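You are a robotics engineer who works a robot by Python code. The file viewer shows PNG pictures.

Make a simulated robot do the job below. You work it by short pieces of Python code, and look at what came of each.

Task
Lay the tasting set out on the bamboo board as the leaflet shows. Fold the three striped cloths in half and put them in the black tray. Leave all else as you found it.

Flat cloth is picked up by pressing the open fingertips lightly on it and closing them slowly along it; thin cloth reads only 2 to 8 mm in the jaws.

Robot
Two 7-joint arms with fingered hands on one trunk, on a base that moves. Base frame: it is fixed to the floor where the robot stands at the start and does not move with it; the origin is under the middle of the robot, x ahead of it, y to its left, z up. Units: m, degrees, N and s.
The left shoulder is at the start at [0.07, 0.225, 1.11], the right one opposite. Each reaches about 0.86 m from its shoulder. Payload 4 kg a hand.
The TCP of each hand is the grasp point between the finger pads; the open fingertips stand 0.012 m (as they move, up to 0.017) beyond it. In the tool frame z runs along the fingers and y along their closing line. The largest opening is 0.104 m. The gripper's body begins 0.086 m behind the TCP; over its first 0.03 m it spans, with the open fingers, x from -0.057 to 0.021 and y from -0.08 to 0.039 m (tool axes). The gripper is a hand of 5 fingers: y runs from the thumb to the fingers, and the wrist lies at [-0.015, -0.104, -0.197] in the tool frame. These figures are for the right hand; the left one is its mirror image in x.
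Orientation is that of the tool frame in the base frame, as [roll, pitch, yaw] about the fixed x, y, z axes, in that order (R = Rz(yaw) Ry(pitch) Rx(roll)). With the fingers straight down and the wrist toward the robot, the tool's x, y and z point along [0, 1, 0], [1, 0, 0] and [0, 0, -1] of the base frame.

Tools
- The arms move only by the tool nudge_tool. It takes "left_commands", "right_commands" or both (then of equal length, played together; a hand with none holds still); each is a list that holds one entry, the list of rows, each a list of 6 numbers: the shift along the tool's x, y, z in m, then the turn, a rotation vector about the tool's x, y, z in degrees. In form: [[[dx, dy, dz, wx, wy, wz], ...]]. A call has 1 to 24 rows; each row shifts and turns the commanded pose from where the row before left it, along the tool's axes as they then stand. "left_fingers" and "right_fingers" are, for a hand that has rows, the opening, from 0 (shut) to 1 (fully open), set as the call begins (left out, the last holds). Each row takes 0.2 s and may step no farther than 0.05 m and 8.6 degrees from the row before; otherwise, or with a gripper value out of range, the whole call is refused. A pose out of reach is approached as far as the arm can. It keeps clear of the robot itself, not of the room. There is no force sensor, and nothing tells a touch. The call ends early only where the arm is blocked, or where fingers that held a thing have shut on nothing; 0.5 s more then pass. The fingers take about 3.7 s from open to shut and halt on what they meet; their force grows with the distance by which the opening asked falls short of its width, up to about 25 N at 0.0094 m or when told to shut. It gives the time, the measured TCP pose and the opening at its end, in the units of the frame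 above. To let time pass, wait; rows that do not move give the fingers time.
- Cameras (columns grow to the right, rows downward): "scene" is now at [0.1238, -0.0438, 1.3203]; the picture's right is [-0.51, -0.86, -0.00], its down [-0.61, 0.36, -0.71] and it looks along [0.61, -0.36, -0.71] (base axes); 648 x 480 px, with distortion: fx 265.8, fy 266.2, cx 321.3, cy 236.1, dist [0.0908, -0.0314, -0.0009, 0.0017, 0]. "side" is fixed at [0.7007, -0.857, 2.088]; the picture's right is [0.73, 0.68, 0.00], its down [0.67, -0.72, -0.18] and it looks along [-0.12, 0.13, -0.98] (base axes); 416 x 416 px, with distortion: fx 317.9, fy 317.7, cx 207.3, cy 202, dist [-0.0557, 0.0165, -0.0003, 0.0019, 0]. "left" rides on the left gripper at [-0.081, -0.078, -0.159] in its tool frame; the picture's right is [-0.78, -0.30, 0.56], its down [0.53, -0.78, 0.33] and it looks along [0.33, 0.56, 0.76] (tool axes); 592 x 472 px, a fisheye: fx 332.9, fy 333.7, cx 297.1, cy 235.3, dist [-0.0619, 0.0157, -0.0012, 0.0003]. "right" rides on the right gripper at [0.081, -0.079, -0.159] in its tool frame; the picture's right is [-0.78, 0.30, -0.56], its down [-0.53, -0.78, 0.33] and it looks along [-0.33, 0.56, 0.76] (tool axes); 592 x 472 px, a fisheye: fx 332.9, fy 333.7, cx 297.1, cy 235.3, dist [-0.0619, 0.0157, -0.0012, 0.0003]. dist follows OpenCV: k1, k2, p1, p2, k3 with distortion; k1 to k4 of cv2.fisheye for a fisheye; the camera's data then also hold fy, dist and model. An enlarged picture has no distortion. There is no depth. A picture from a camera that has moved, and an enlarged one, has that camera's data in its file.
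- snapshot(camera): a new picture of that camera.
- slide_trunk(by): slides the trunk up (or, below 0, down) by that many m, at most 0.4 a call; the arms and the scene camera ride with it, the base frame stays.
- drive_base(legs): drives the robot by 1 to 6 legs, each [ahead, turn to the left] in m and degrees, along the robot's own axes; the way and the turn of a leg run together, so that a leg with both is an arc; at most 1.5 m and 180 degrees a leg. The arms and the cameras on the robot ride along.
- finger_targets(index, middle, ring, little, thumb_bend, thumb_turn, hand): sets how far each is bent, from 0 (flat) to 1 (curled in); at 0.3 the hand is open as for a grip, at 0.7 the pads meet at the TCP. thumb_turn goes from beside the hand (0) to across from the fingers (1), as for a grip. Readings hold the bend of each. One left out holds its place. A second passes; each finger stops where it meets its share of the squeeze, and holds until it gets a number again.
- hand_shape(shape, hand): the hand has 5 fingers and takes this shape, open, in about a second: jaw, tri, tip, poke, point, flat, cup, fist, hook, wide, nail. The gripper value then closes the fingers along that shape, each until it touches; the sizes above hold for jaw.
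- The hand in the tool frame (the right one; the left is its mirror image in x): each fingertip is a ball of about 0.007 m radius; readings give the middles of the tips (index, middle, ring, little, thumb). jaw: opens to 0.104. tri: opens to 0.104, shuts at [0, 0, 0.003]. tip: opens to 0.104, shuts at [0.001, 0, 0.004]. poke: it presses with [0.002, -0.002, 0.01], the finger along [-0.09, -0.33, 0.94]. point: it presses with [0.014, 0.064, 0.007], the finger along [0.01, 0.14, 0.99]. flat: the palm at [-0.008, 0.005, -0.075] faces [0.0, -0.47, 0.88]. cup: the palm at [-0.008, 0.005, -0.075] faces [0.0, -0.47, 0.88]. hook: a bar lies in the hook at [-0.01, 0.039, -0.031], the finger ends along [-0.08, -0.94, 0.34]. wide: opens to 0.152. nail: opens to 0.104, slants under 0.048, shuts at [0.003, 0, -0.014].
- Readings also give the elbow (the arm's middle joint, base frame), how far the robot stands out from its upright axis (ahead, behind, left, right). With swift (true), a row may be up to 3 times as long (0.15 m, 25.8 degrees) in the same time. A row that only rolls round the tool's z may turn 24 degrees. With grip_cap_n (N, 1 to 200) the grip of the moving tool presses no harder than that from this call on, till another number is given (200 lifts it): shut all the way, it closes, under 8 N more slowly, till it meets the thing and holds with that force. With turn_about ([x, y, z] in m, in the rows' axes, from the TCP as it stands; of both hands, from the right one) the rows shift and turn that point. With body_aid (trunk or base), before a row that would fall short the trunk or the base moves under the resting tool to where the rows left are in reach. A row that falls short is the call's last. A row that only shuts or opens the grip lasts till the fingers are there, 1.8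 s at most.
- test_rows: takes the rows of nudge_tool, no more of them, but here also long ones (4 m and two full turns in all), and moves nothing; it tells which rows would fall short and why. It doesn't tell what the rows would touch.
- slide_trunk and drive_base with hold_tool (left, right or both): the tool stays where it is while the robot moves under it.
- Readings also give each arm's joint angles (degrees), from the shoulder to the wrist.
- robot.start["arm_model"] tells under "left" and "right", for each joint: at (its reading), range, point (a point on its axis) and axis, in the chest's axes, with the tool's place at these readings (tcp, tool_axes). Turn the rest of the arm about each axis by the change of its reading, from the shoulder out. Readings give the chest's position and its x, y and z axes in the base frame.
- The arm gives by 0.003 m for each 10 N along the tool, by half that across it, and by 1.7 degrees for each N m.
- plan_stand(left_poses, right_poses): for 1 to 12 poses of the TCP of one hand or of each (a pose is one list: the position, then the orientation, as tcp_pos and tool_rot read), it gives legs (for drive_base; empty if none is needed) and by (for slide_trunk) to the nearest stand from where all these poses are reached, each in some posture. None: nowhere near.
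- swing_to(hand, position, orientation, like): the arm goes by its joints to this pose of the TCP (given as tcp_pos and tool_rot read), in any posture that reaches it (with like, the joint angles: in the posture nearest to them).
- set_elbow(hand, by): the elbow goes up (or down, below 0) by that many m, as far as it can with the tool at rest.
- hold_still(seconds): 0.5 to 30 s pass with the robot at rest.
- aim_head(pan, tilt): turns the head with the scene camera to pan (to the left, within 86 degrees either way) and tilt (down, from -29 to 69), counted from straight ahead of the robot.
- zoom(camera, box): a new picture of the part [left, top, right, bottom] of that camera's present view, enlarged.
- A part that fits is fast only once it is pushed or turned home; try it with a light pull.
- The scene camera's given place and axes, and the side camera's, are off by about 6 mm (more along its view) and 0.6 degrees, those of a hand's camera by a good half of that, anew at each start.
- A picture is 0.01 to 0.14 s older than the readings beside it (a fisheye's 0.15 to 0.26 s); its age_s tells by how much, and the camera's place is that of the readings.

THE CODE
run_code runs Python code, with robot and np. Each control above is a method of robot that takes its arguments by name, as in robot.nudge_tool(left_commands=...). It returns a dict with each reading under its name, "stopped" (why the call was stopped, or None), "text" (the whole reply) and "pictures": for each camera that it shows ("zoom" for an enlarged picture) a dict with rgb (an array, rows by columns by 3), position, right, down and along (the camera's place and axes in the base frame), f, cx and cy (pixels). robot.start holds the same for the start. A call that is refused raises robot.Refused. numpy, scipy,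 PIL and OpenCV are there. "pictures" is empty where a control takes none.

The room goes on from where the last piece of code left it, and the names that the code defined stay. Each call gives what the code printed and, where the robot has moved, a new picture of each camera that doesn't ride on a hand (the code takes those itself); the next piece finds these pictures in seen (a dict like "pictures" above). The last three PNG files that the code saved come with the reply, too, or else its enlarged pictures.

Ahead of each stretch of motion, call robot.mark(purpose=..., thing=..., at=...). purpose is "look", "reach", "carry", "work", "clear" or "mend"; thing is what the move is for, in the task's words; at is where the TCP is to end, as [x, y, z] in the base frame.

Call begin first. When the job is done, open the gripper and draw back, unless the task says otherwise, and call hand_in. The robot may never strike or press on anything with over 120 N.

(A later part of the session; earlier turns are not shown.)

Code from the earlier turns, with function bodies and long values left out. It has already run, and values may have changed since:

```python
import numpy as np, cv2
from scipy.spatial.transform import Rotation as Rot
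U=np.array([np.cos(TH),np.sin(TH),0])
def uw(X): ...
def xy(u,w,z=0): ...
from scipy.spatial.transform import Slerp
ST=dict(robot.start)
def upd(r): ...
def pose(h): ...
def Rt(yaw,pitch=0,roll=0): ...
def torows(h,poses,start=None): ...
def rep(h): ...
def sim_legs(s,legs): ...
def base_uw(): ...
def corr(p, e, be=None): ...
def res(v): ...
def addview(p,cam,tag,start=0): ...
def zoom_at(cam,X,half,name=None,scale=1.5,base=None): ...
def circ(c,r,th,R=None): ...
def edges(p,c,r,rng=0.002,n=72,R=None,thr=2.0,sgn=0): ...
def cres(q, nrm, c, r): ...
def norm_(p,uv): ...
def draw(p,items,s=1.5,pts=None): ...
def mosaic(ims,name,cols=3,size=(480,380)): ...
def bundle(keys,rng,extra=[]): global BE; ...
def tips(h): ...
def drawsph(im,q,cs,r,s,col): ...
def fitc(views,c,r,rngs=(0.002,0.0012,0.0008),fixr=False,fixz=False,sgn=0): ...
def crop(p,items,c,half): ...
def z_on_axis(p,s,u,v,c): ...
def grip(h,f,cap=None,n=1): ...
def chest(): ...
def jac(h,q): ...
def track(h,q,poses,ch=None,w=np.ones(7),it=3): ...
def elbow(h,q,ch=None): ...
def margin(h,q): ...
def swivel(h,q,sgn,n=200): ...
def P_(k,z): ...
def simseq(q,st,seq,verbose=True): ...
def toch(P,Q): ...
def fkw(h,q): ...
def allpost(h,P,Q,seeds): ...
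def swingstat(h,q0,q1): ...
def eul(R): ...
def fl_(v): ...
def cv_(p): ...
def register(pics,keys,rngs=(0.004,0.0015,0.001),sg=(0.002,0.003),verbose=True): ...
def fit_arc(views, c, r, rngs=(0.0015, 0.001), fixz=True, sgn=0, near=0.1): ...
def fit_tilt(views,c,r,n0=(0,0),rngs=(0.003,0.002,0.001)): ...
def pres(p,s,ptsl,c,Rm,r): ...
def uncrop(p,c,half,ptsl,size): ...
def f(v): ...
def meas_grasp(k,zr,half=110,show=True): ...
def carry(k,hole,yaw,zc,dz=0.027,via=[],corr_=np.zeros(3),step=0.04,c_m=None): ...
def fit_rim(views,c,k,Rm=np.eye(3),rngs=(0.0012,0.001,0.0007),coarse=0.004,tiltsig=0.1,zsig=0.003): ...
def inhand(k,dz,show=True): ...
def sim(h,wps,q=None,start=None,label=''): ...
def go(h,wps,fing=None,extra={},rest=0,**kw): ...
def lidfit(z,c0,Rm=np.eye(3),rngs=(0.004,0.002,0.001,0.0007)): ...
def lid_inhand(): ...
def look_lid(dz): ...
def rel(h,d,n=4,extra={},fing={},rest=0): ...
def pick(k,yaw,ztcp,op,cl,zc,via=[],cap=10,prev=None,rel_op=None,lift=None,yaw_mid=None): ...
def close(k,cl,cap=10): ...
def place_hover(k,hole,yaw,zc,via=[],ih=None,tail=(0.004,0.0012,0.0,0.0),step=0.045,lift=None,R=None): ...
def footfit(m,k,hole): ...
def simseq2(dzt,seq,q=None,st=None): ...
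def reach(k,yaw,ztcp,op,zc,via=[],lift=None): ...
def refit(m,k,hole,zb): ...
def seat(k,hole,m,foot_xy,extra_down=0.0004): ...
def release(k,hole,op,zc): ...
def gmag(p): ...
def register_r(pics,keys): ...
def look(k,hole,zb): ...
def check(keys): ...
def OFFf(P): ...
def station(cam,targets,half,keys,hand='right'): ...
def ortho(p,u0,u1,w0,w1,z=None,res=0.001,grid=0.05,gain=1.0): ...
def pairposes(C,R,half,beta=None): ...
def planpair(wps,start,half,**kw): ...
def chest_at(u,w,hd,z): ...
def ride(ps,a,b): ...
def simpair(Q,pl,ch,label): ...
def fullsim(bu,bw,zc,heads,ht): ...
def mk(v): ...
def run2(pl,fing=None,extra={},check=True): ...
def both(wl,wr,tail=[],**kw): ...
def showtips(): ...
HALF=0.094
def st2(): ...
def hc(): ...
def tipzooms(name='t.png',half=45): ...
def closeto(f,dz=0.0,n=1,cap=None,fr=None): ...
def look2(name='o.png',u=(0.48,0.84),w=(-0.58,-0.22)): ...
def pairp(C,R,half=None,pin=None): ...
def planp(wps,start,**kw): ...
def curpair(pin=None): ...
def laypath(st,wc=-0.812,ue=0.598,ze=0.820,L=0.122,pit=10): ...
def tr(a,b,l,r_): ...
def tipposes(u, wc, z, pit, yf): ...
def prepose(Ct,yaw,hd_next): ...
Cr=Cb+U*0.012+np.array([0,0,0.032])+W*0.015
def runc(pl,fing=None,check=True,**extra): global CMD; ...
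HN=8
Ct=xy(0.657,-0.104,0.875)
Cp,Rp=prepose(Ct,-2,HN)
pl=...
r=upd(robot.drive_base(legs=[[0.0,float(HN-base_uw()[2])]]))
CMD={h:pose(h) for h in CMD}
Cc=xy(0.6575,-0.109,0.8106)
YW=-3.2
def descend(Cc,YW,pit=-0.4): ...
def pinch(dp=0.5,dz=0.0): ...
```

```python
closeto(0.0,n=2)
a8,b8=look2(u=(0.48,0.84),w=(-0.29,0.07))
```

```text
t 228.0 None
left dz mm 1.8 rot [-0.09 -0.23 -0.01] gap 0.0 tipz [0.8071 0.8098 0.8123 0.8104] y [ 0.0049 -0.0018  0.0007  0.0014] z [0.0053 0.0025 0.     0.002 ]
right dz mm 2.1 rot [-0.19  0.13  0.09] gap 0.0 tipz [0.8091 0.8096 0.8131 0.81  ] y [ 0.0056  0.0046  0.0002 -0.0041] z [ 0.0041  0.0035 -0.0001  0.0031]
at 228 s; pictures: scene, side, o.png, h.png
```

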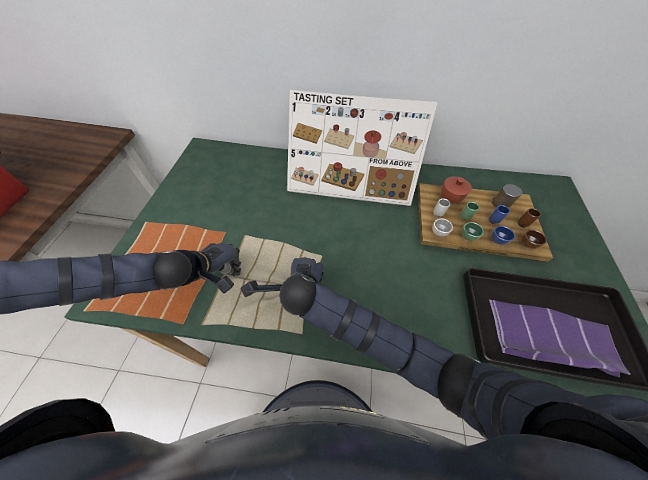

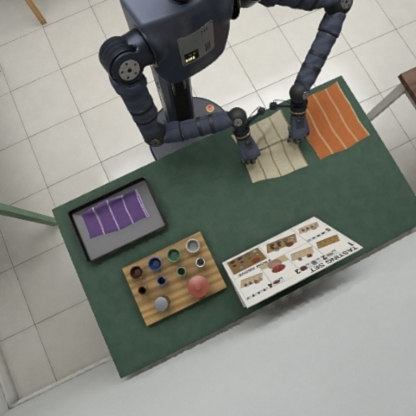

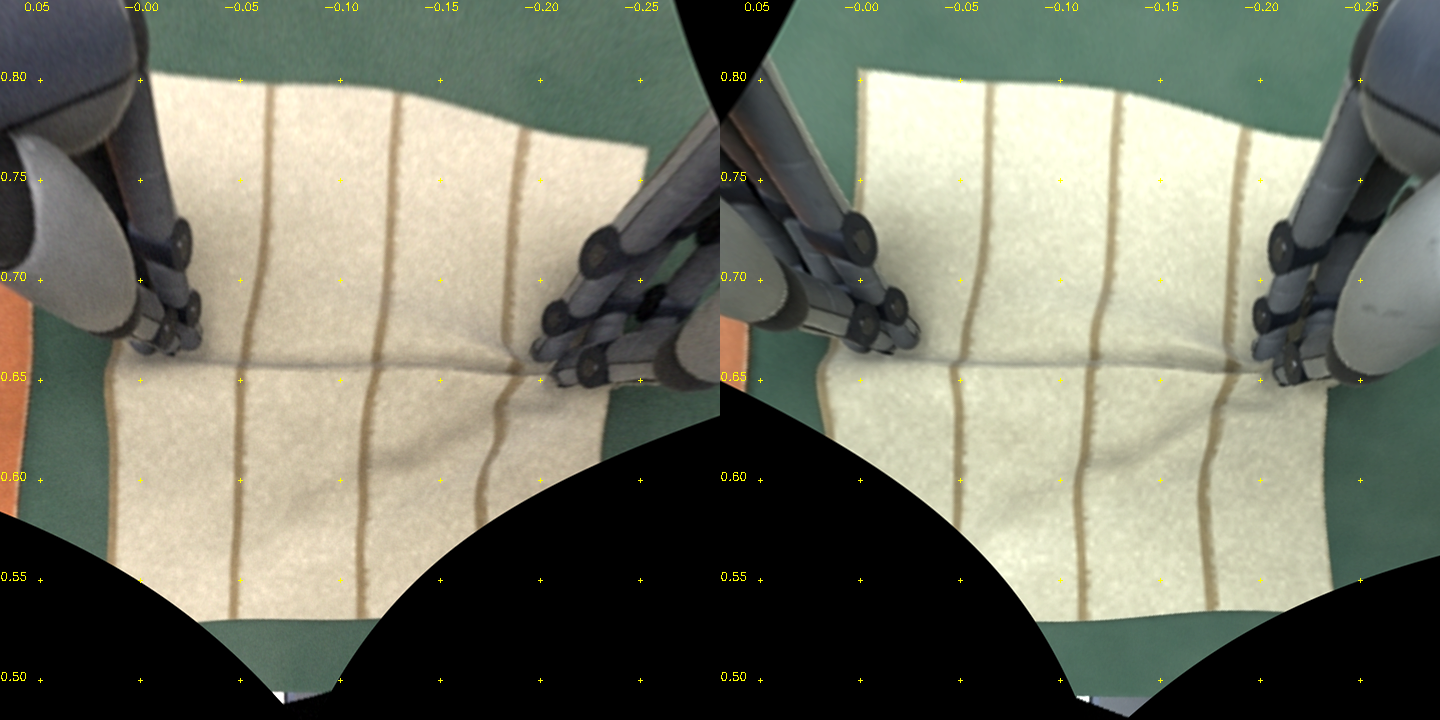

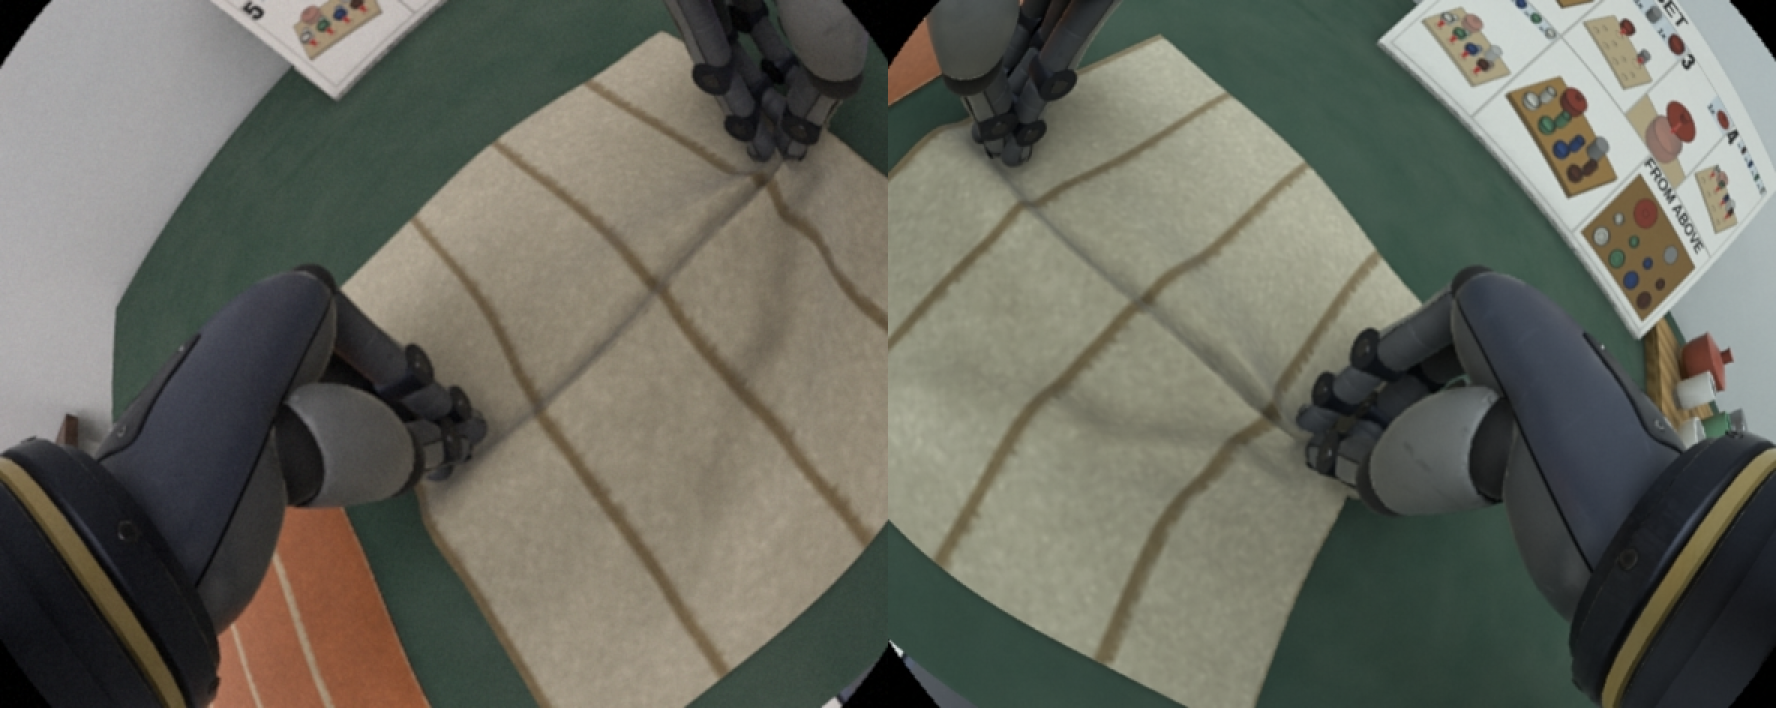

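```python
ims=[]
for cam,h in (('left','right'),('right','right'),('right','left'),('left','left')):
    P=pose(h)[0]; ims.append(zoom_at(cam,P-OFFf(P)+[0,0,-0.004],55,None,1)['rgb'])
mosaic(ims,'t.png',2,(700,700))
for n,l,r_ in (('ridgeL',(537,408),(138,205)),('ridgeM',(657,288),(256,301)),('ridgeR',(764,177),(385,410)),('farL',(415,216),(340,96)),('farM',(495,143),(415,165)),('farR',(587,82),(488,254))):
    print(n,*tr(a8,b8,l,r_))
```

```text
ridgeL [ 0.6516 -0.0508  0.806 ] 0.0001
ridgeM [ 0.6542 -0.1158  0.8032] 0.001
ridgeR [ 0.6472 -0.18    0.8123] 0.0013
farL [ 0.791  -0.0657  0.801 ] 0.0001
farM [ 0.7866 -0.1269  0.8003] 0.0003
farR [ 0.7725 -0.1906  0.7983] 0.0003
at 232 s; pictures: t.png
```

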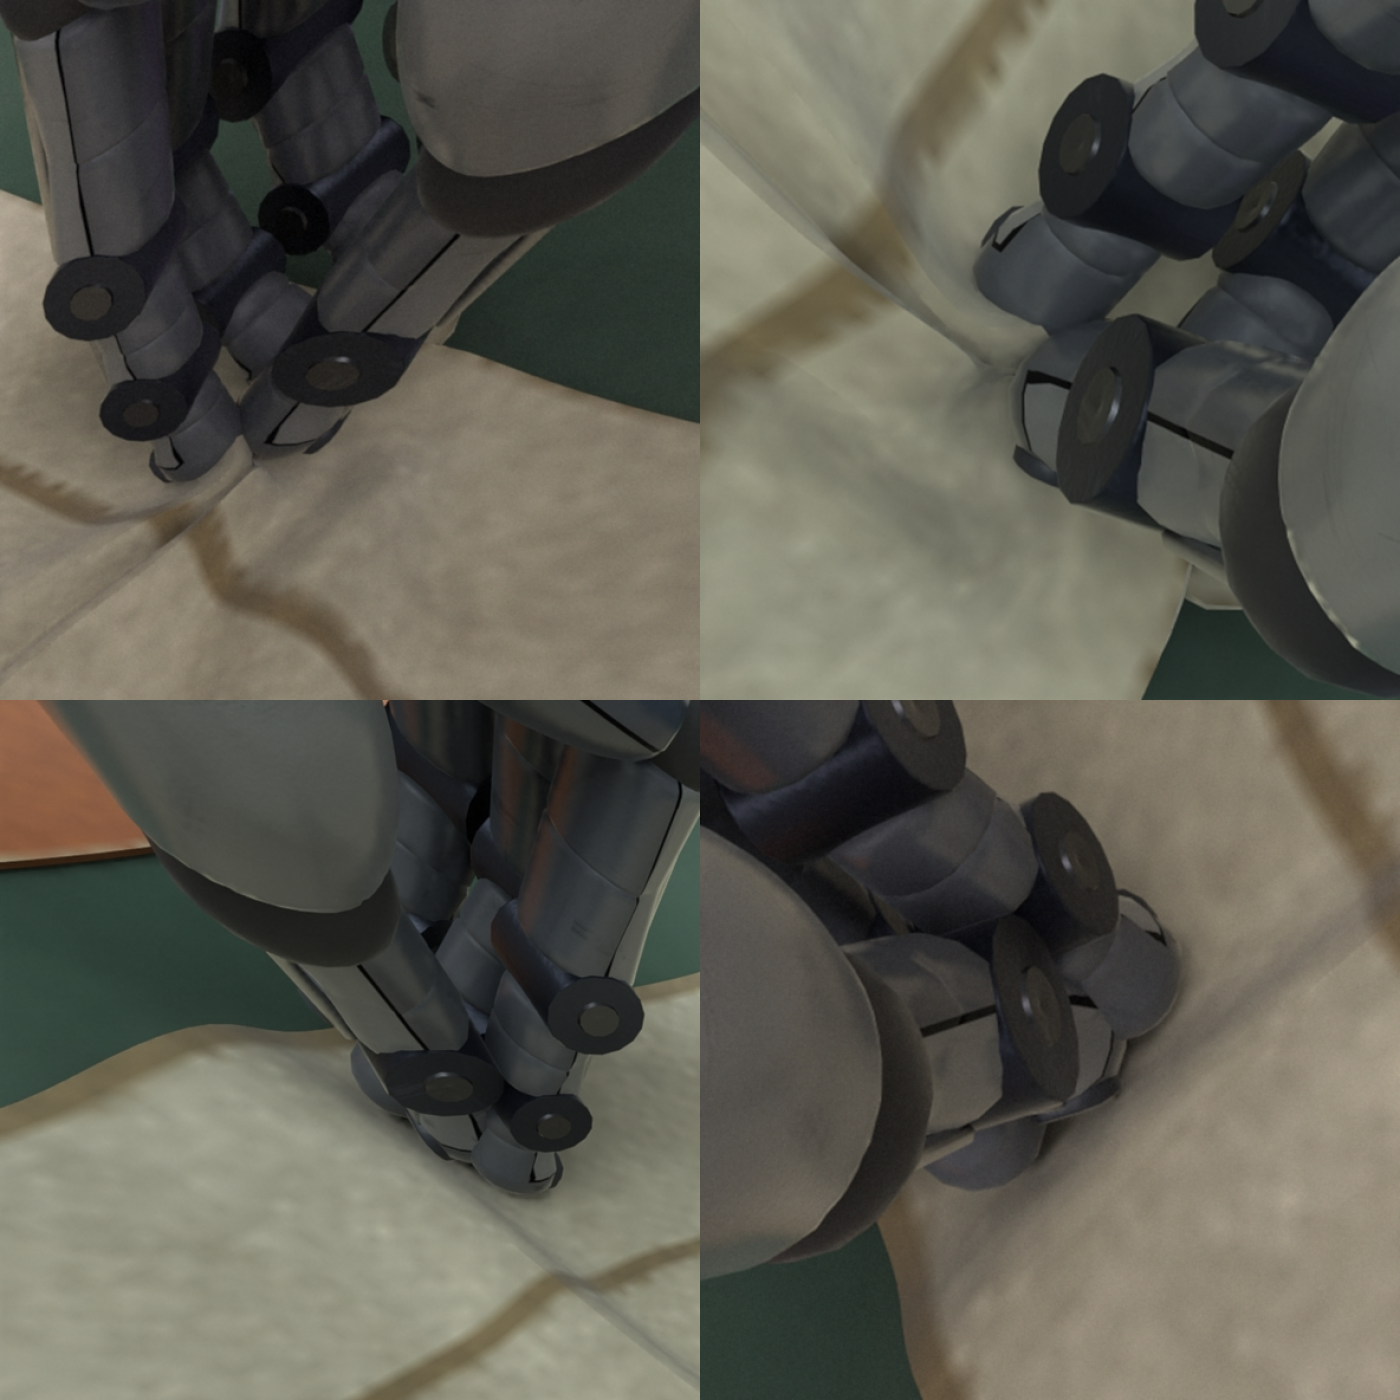

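```python
robot.mark(purpose='mend',thing='cream striped cloth',at=[float(x) for x in CMD['left'][0]])
ql,Ql=CMD['left']; qr,Qr=CMD['right']
pl={'left':[(ql+[0,0,z],Ql) for z in (0.006,0.012,0.015,0.016,0.016,0.016)],'right':[(qr+[0,0,z],Qr) for z in (0.003,0.008,0.014,0.019,0.022,0.022)]}
kw={h+'_commands':[torows(h,pl[h],start=CMD[h])] for h in pl}
r=upd(robot.nudge_tool(**kw,left_fingers=0.76)); print(r['stopped']); CMD={h:pl[h][-1] for h in pl}
r=upd(robot.nudge_tool(left_commands=[[[0.]*6]],left_fingers=0.76)); print(r['stopped'],ST['clock']); st2()
a9,b9=look2(u=(0.48,0.84),w=(-0.29,0.07))
```

```text
None
None 233.6
left dz mm -0.2 rot [ 0.01 -0.23 -0.01] gap 0.0765 tipz [0.8226 0.8228 0.8262 0.8242] y [ 0.0471  0.0466  0.047  -0.0469] z [0.0039 0.0036 0.0001 0.0021]
right dz mm -0.1 rot [-0.09  0.03  0.09] gap 0.0 tipz [0.8288 0.8294 0.833  0.8312] y [ 0.0056  0.0046  0.0002 -0.0034] z [ 0.0041  0.0035 -0.0001  0.0017]
at 234 s; pictures: scene, side, o.png, h.png
```

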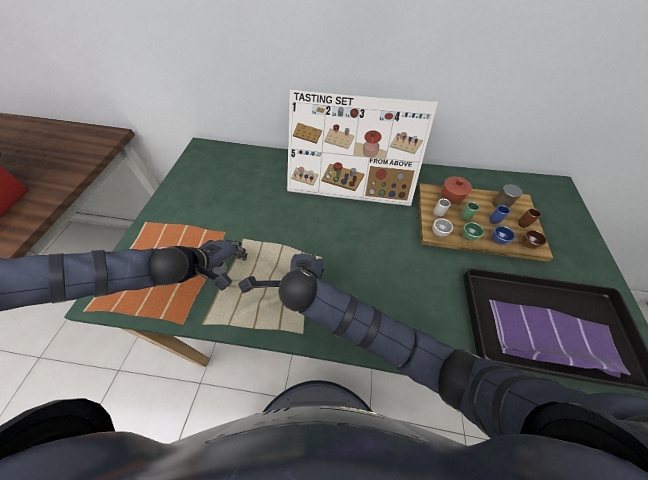

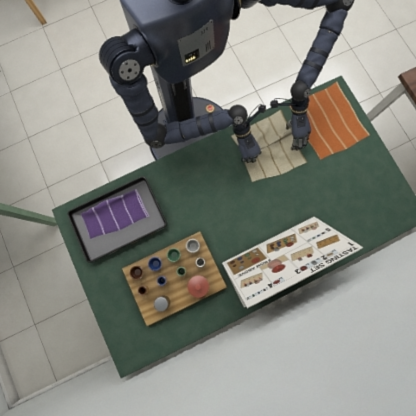

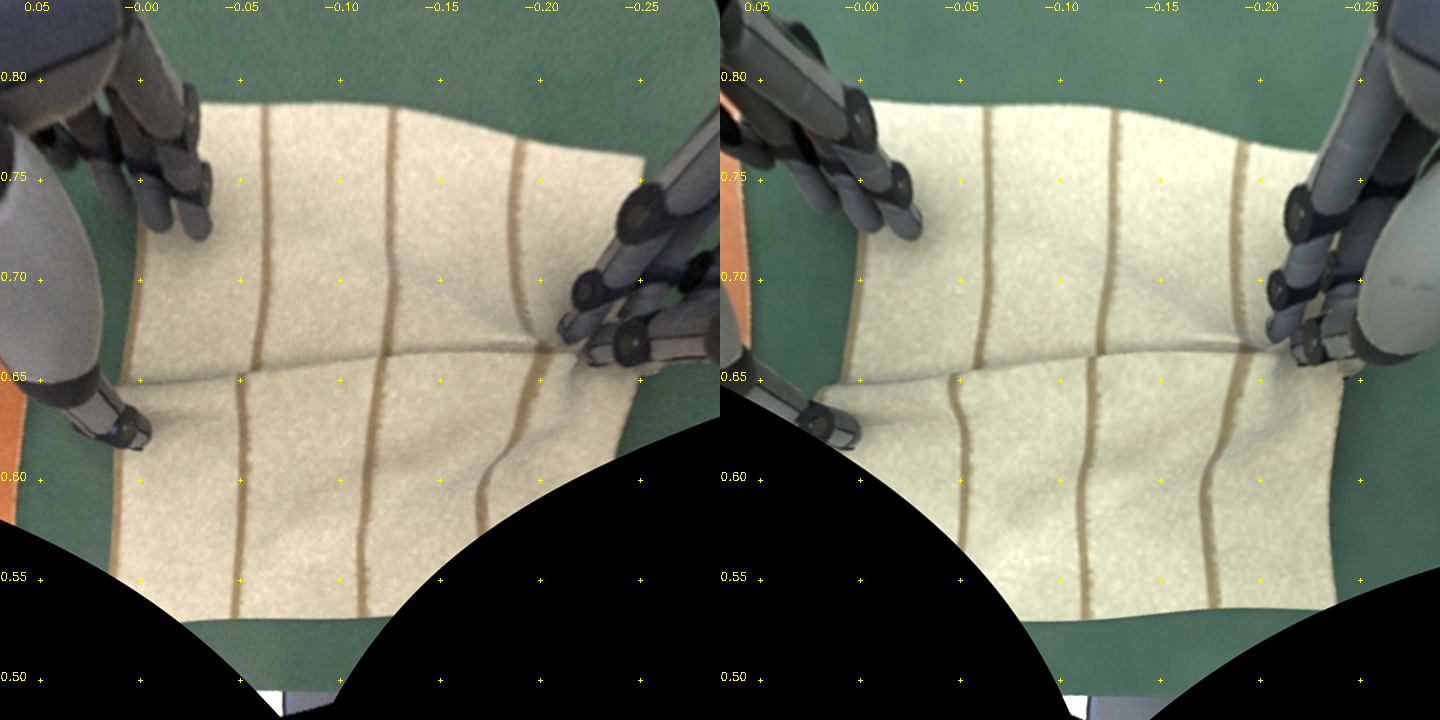

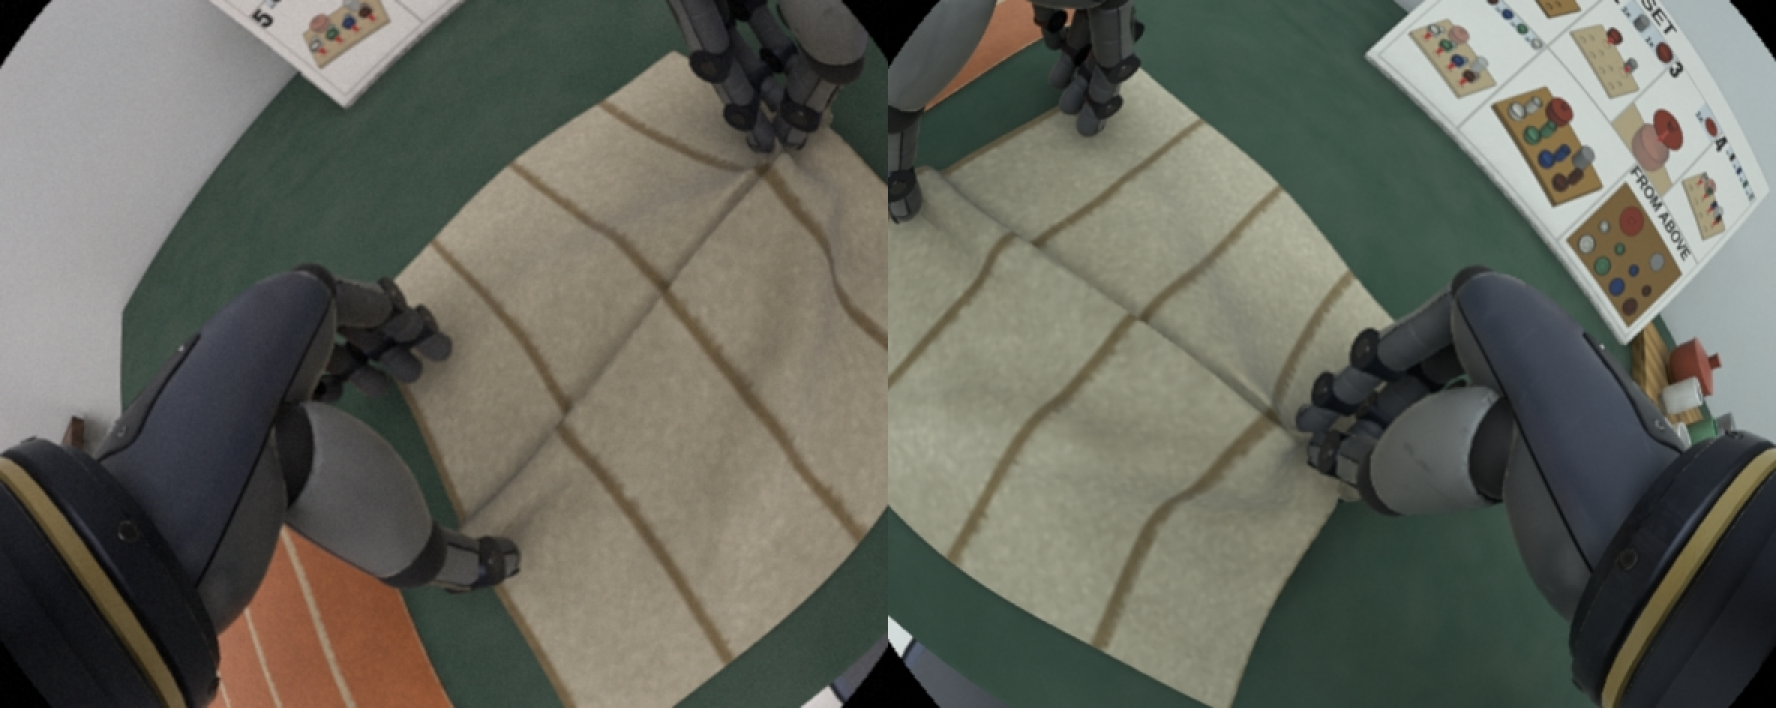

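```python
q=xy(0.6555,-0.0175,0.811); Q=Rt(-13.2,-0.1)
pl={'left':[(q+U*0.004+[0,0,0.011],Q),(q+[0,0,0.005],Q),(q+[0,0,0.0015],Q),(q,Q),(q,Q)]}
runc(pl,0.72); st2()
def shut(hs):
    for i in range(3):
        r=upd(robot.nudge_tool(**{h+'_commands':[[[0.]*6]*2] for h in hs},**{h+'_fingers':0.0 for h in hs},grip_cap_n=25)); print(ST['clock'],r['stopped'])
        if r['stopped']:
            for h in hs: CMD[h]=pose(h)
        if all(ST[h+'_fingertips'][0][1]-ST[h+'_fingertips'][4][1]<0.02 for h in hs): break
    st2()
shut(['left'])
a9,b9=look2(u=(0.48,0.84),w=(-0.29,0.07))
```

```text
t 234.8 None
   left [ 0.6561 -0.0178  0.8123] err [ 0.6 -0.3  1.3] gap 0.0729 [59.0, 60.7, -105.7, 111.0, 13.7, -36.2, 71.1]
left dz mm 1.3 rot [-0.3   0.2  -0.01] gap 0.0729 tipz [0.8081 0.8088 0.8126 0.8089] y [ 0.045   0.0446  0.0446 -0.0458] z [0.0043 0.0037 0.     0.0032]
right dz mm -0.2 rot [-0.09  0.03  0.09] gap 0.0 tipz [0.8287 0.8293 0.8329 0.8311] y [ 0.0056  0.0046  0.0002 -0.0034] z [ 0.0041  0.0035 -0.0001  0.0017]
239.3 None
left dz mm 2.2 rot [-0.2   0.2  -0.01] gap 0.0 tipz [0.8125 0.8096 0.8132 0.812 ] y [-0.0053  0.0002 -0.0007 -0.0091] z [0.0007 0.0036 0.0001 0.0012]
right dz mm -0.1 rot [-0.09  0.03  0.09] gap 0.0 tipz [0.8288 0.8294 0.833  0.8312] y [ 0.0056  0.0046  0.0002 -0.0034] z [ 0.0041  0.0035 -0.0001  0.0017]
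at 239 s; pictures: scene, side, o.png, h.png
```

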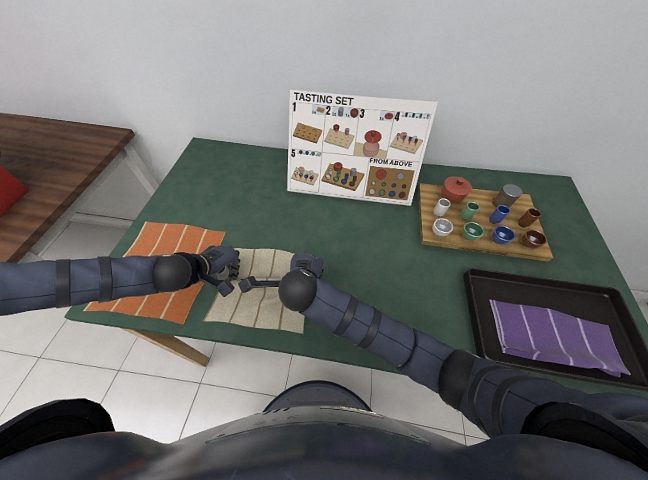

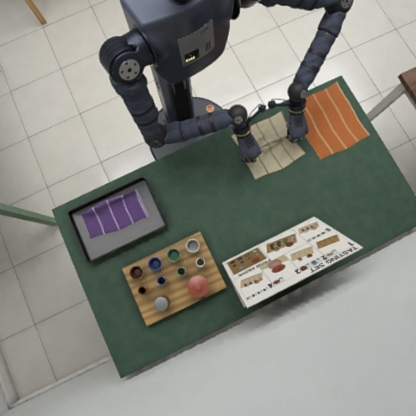

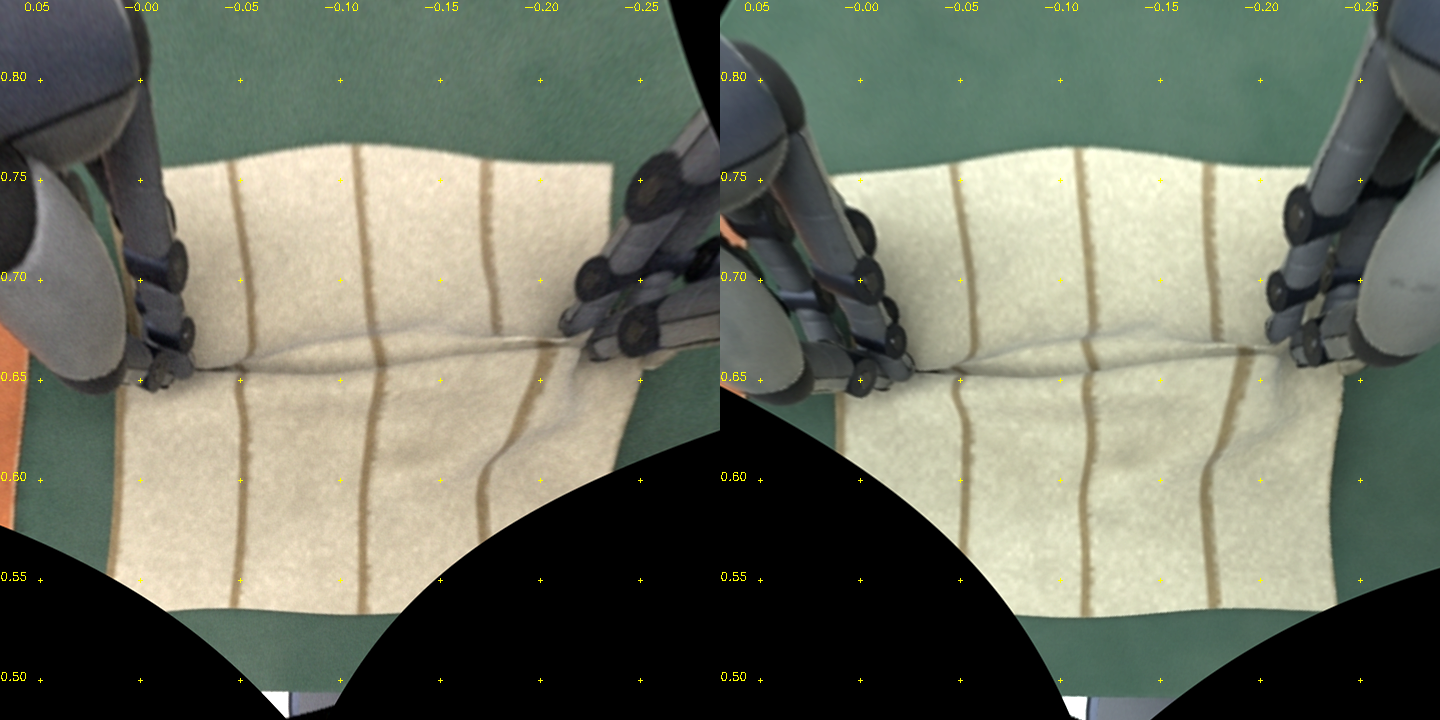

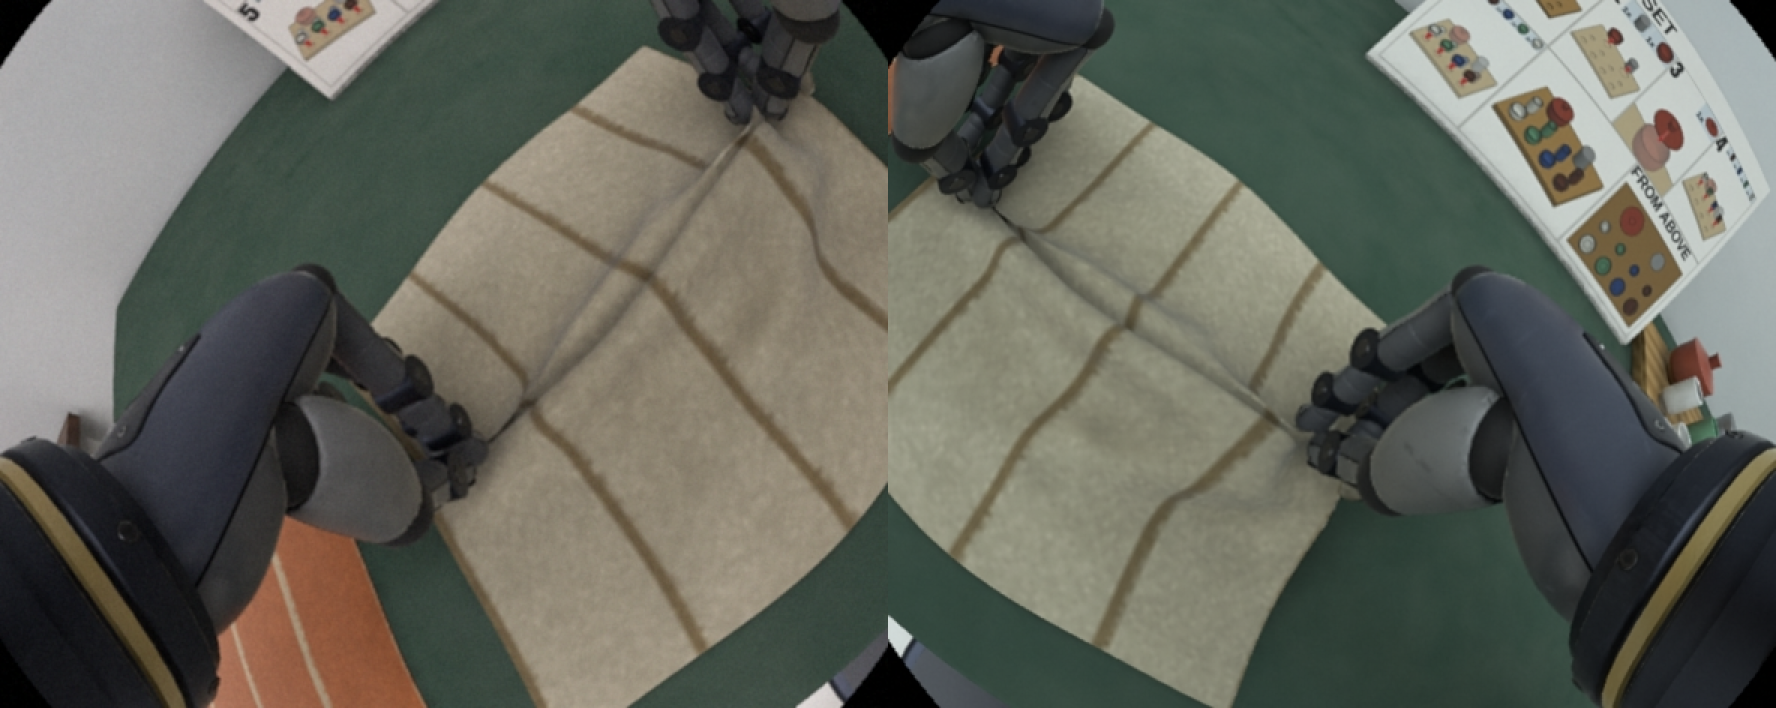

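```python
def pz(half=55):
    ims=[]
    for cam,h in (('left','right'),('right','right'),('right','left'),('left','left')):
        P=pose(h)[0]; ims.append(zoom_at(cam,P-OFFf(P)+[0,0,-0.004],half,None,1)['rgb'])
    mosaic(ims,'t.png',2,(700,700))
pz()
print(np.array(ST['left_fingertips']),np.array(ST['right_fingertips']),ST['left_bend'],ST['right_bend'])
```

```text
[[-0.0049 -0.0053  0.0007]
 [ 0.0073  0.0002  0.0036]
 [ 0.0275 -0.0007  0.0001]
 [ 0.043   0.0023 -0.0118]
 [ 0.0031 -0.0091  0.0012]] [[ 0.0103  0.0056  0.0041]
 [-0.012   0.0046  0.0035]
 [-0.0276  0.0002 -0.0001]
 [-0.0425  0.0019 -0.012 ]
 [ 0.0005 -0.0034  0.0017]] [0.72, 0.71, 0.72, 0.72, 0.67, 1.0] [0.69, 0.71, 0.72, 0.72, 0.7, 1.0]
at 239 s; pictures: t.png
```

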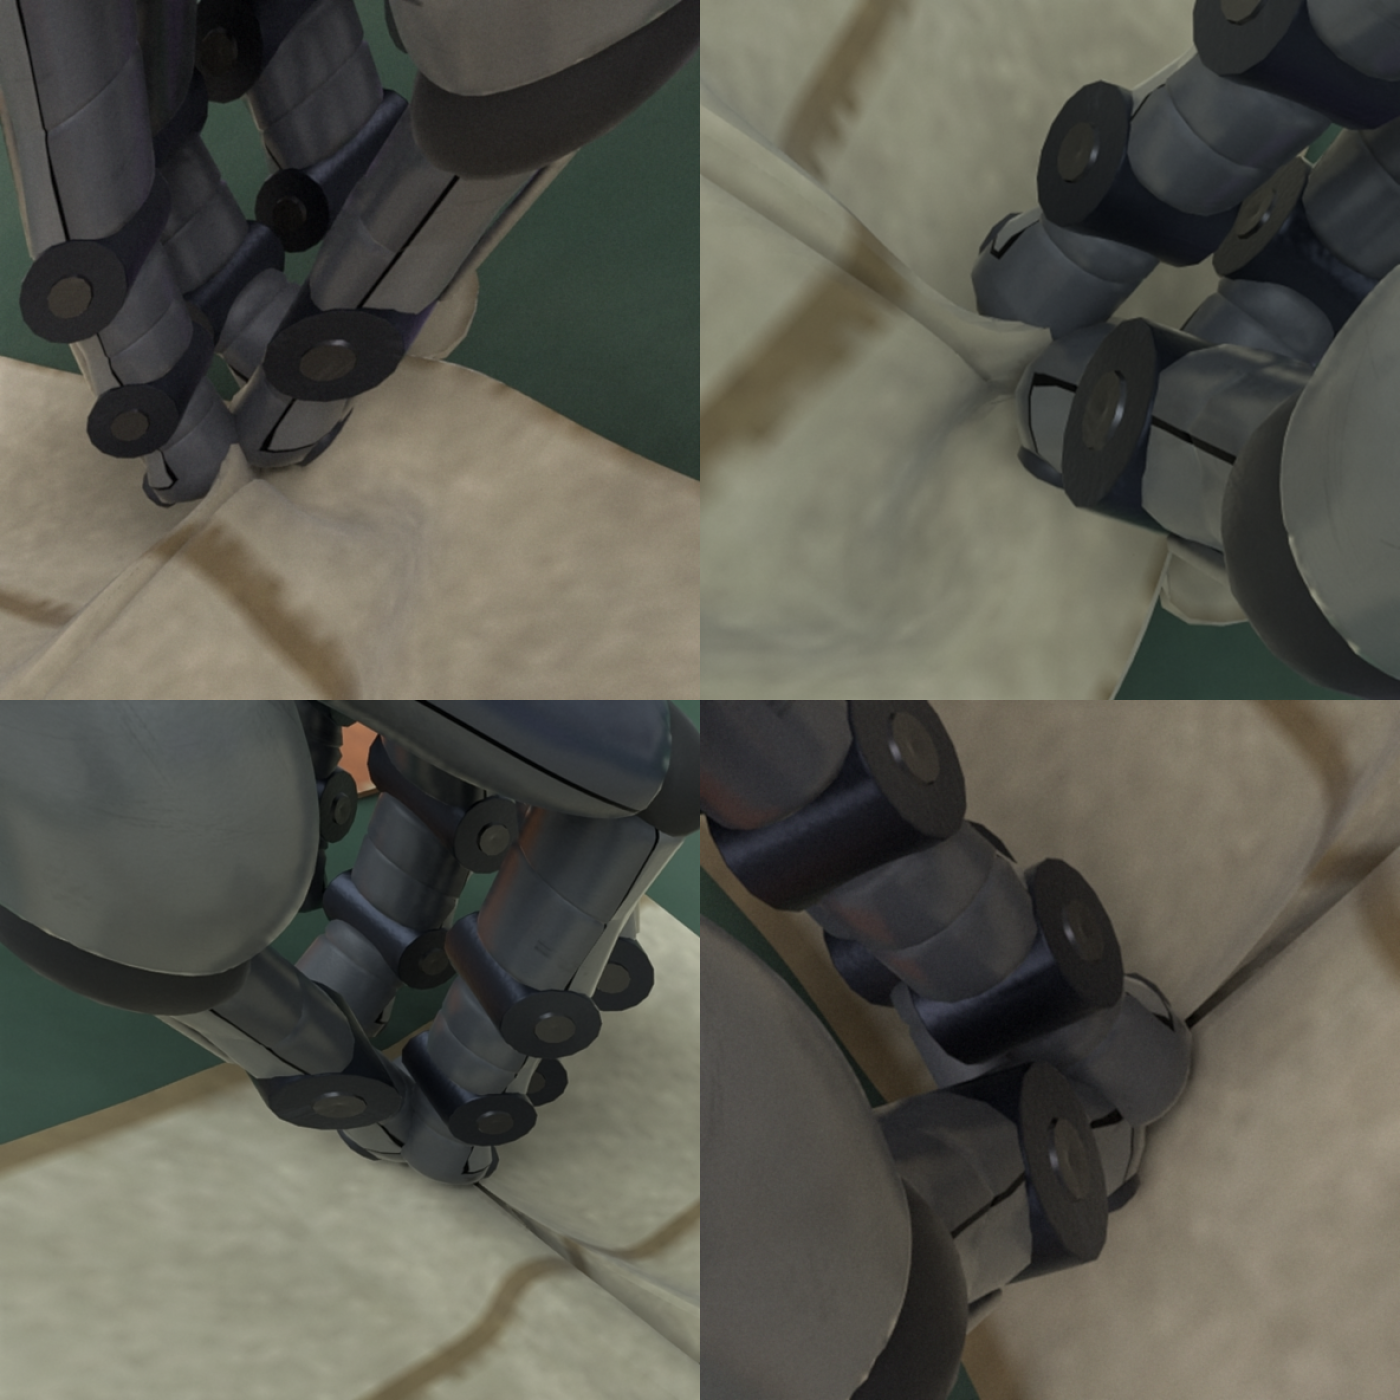

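```python
ql,Ql=CMD['left']
runc({'left':[(ql+[0,0,z],Ql) for z in (0.004,0.010,0.016,0.02,0.022,0.022,0.022)]}); st2()
a9,b9=look2(u=(0.48,0.84),w=(-0.29,0.07)); pz(80)
```

```text
t 241.2 None
   left [ 0.6556 -0.0176  0.8329] err [ 0.1 -0.1 -0.1] gap 0.0 [61.6, 62.5, -105.7, 114.2, 17.4, -37.8, 68.4]
left dz mm -0.1 rot [-0.1   0.2  -0.01] gap 0.0 tipz [0.8286 0.8291 0.8332 0.8314] y [ 0.0019  0.004   0.003  -0.0078] z [ 0.0043  0.0038 -0.0002  0.0015]
right dz mm -0.3 rot [-0.09  0.03  0.09] gap 0.0 tipz [0.8286 0.8292 0.8328 0.831 ] y [ 0.0056  0.0046  0.0002 -0.0034] z [ 0.0041  0.0035 -0.0001  0.0017]
at 241 s; pictures: scene, side, o.png, h.png, t.png
```

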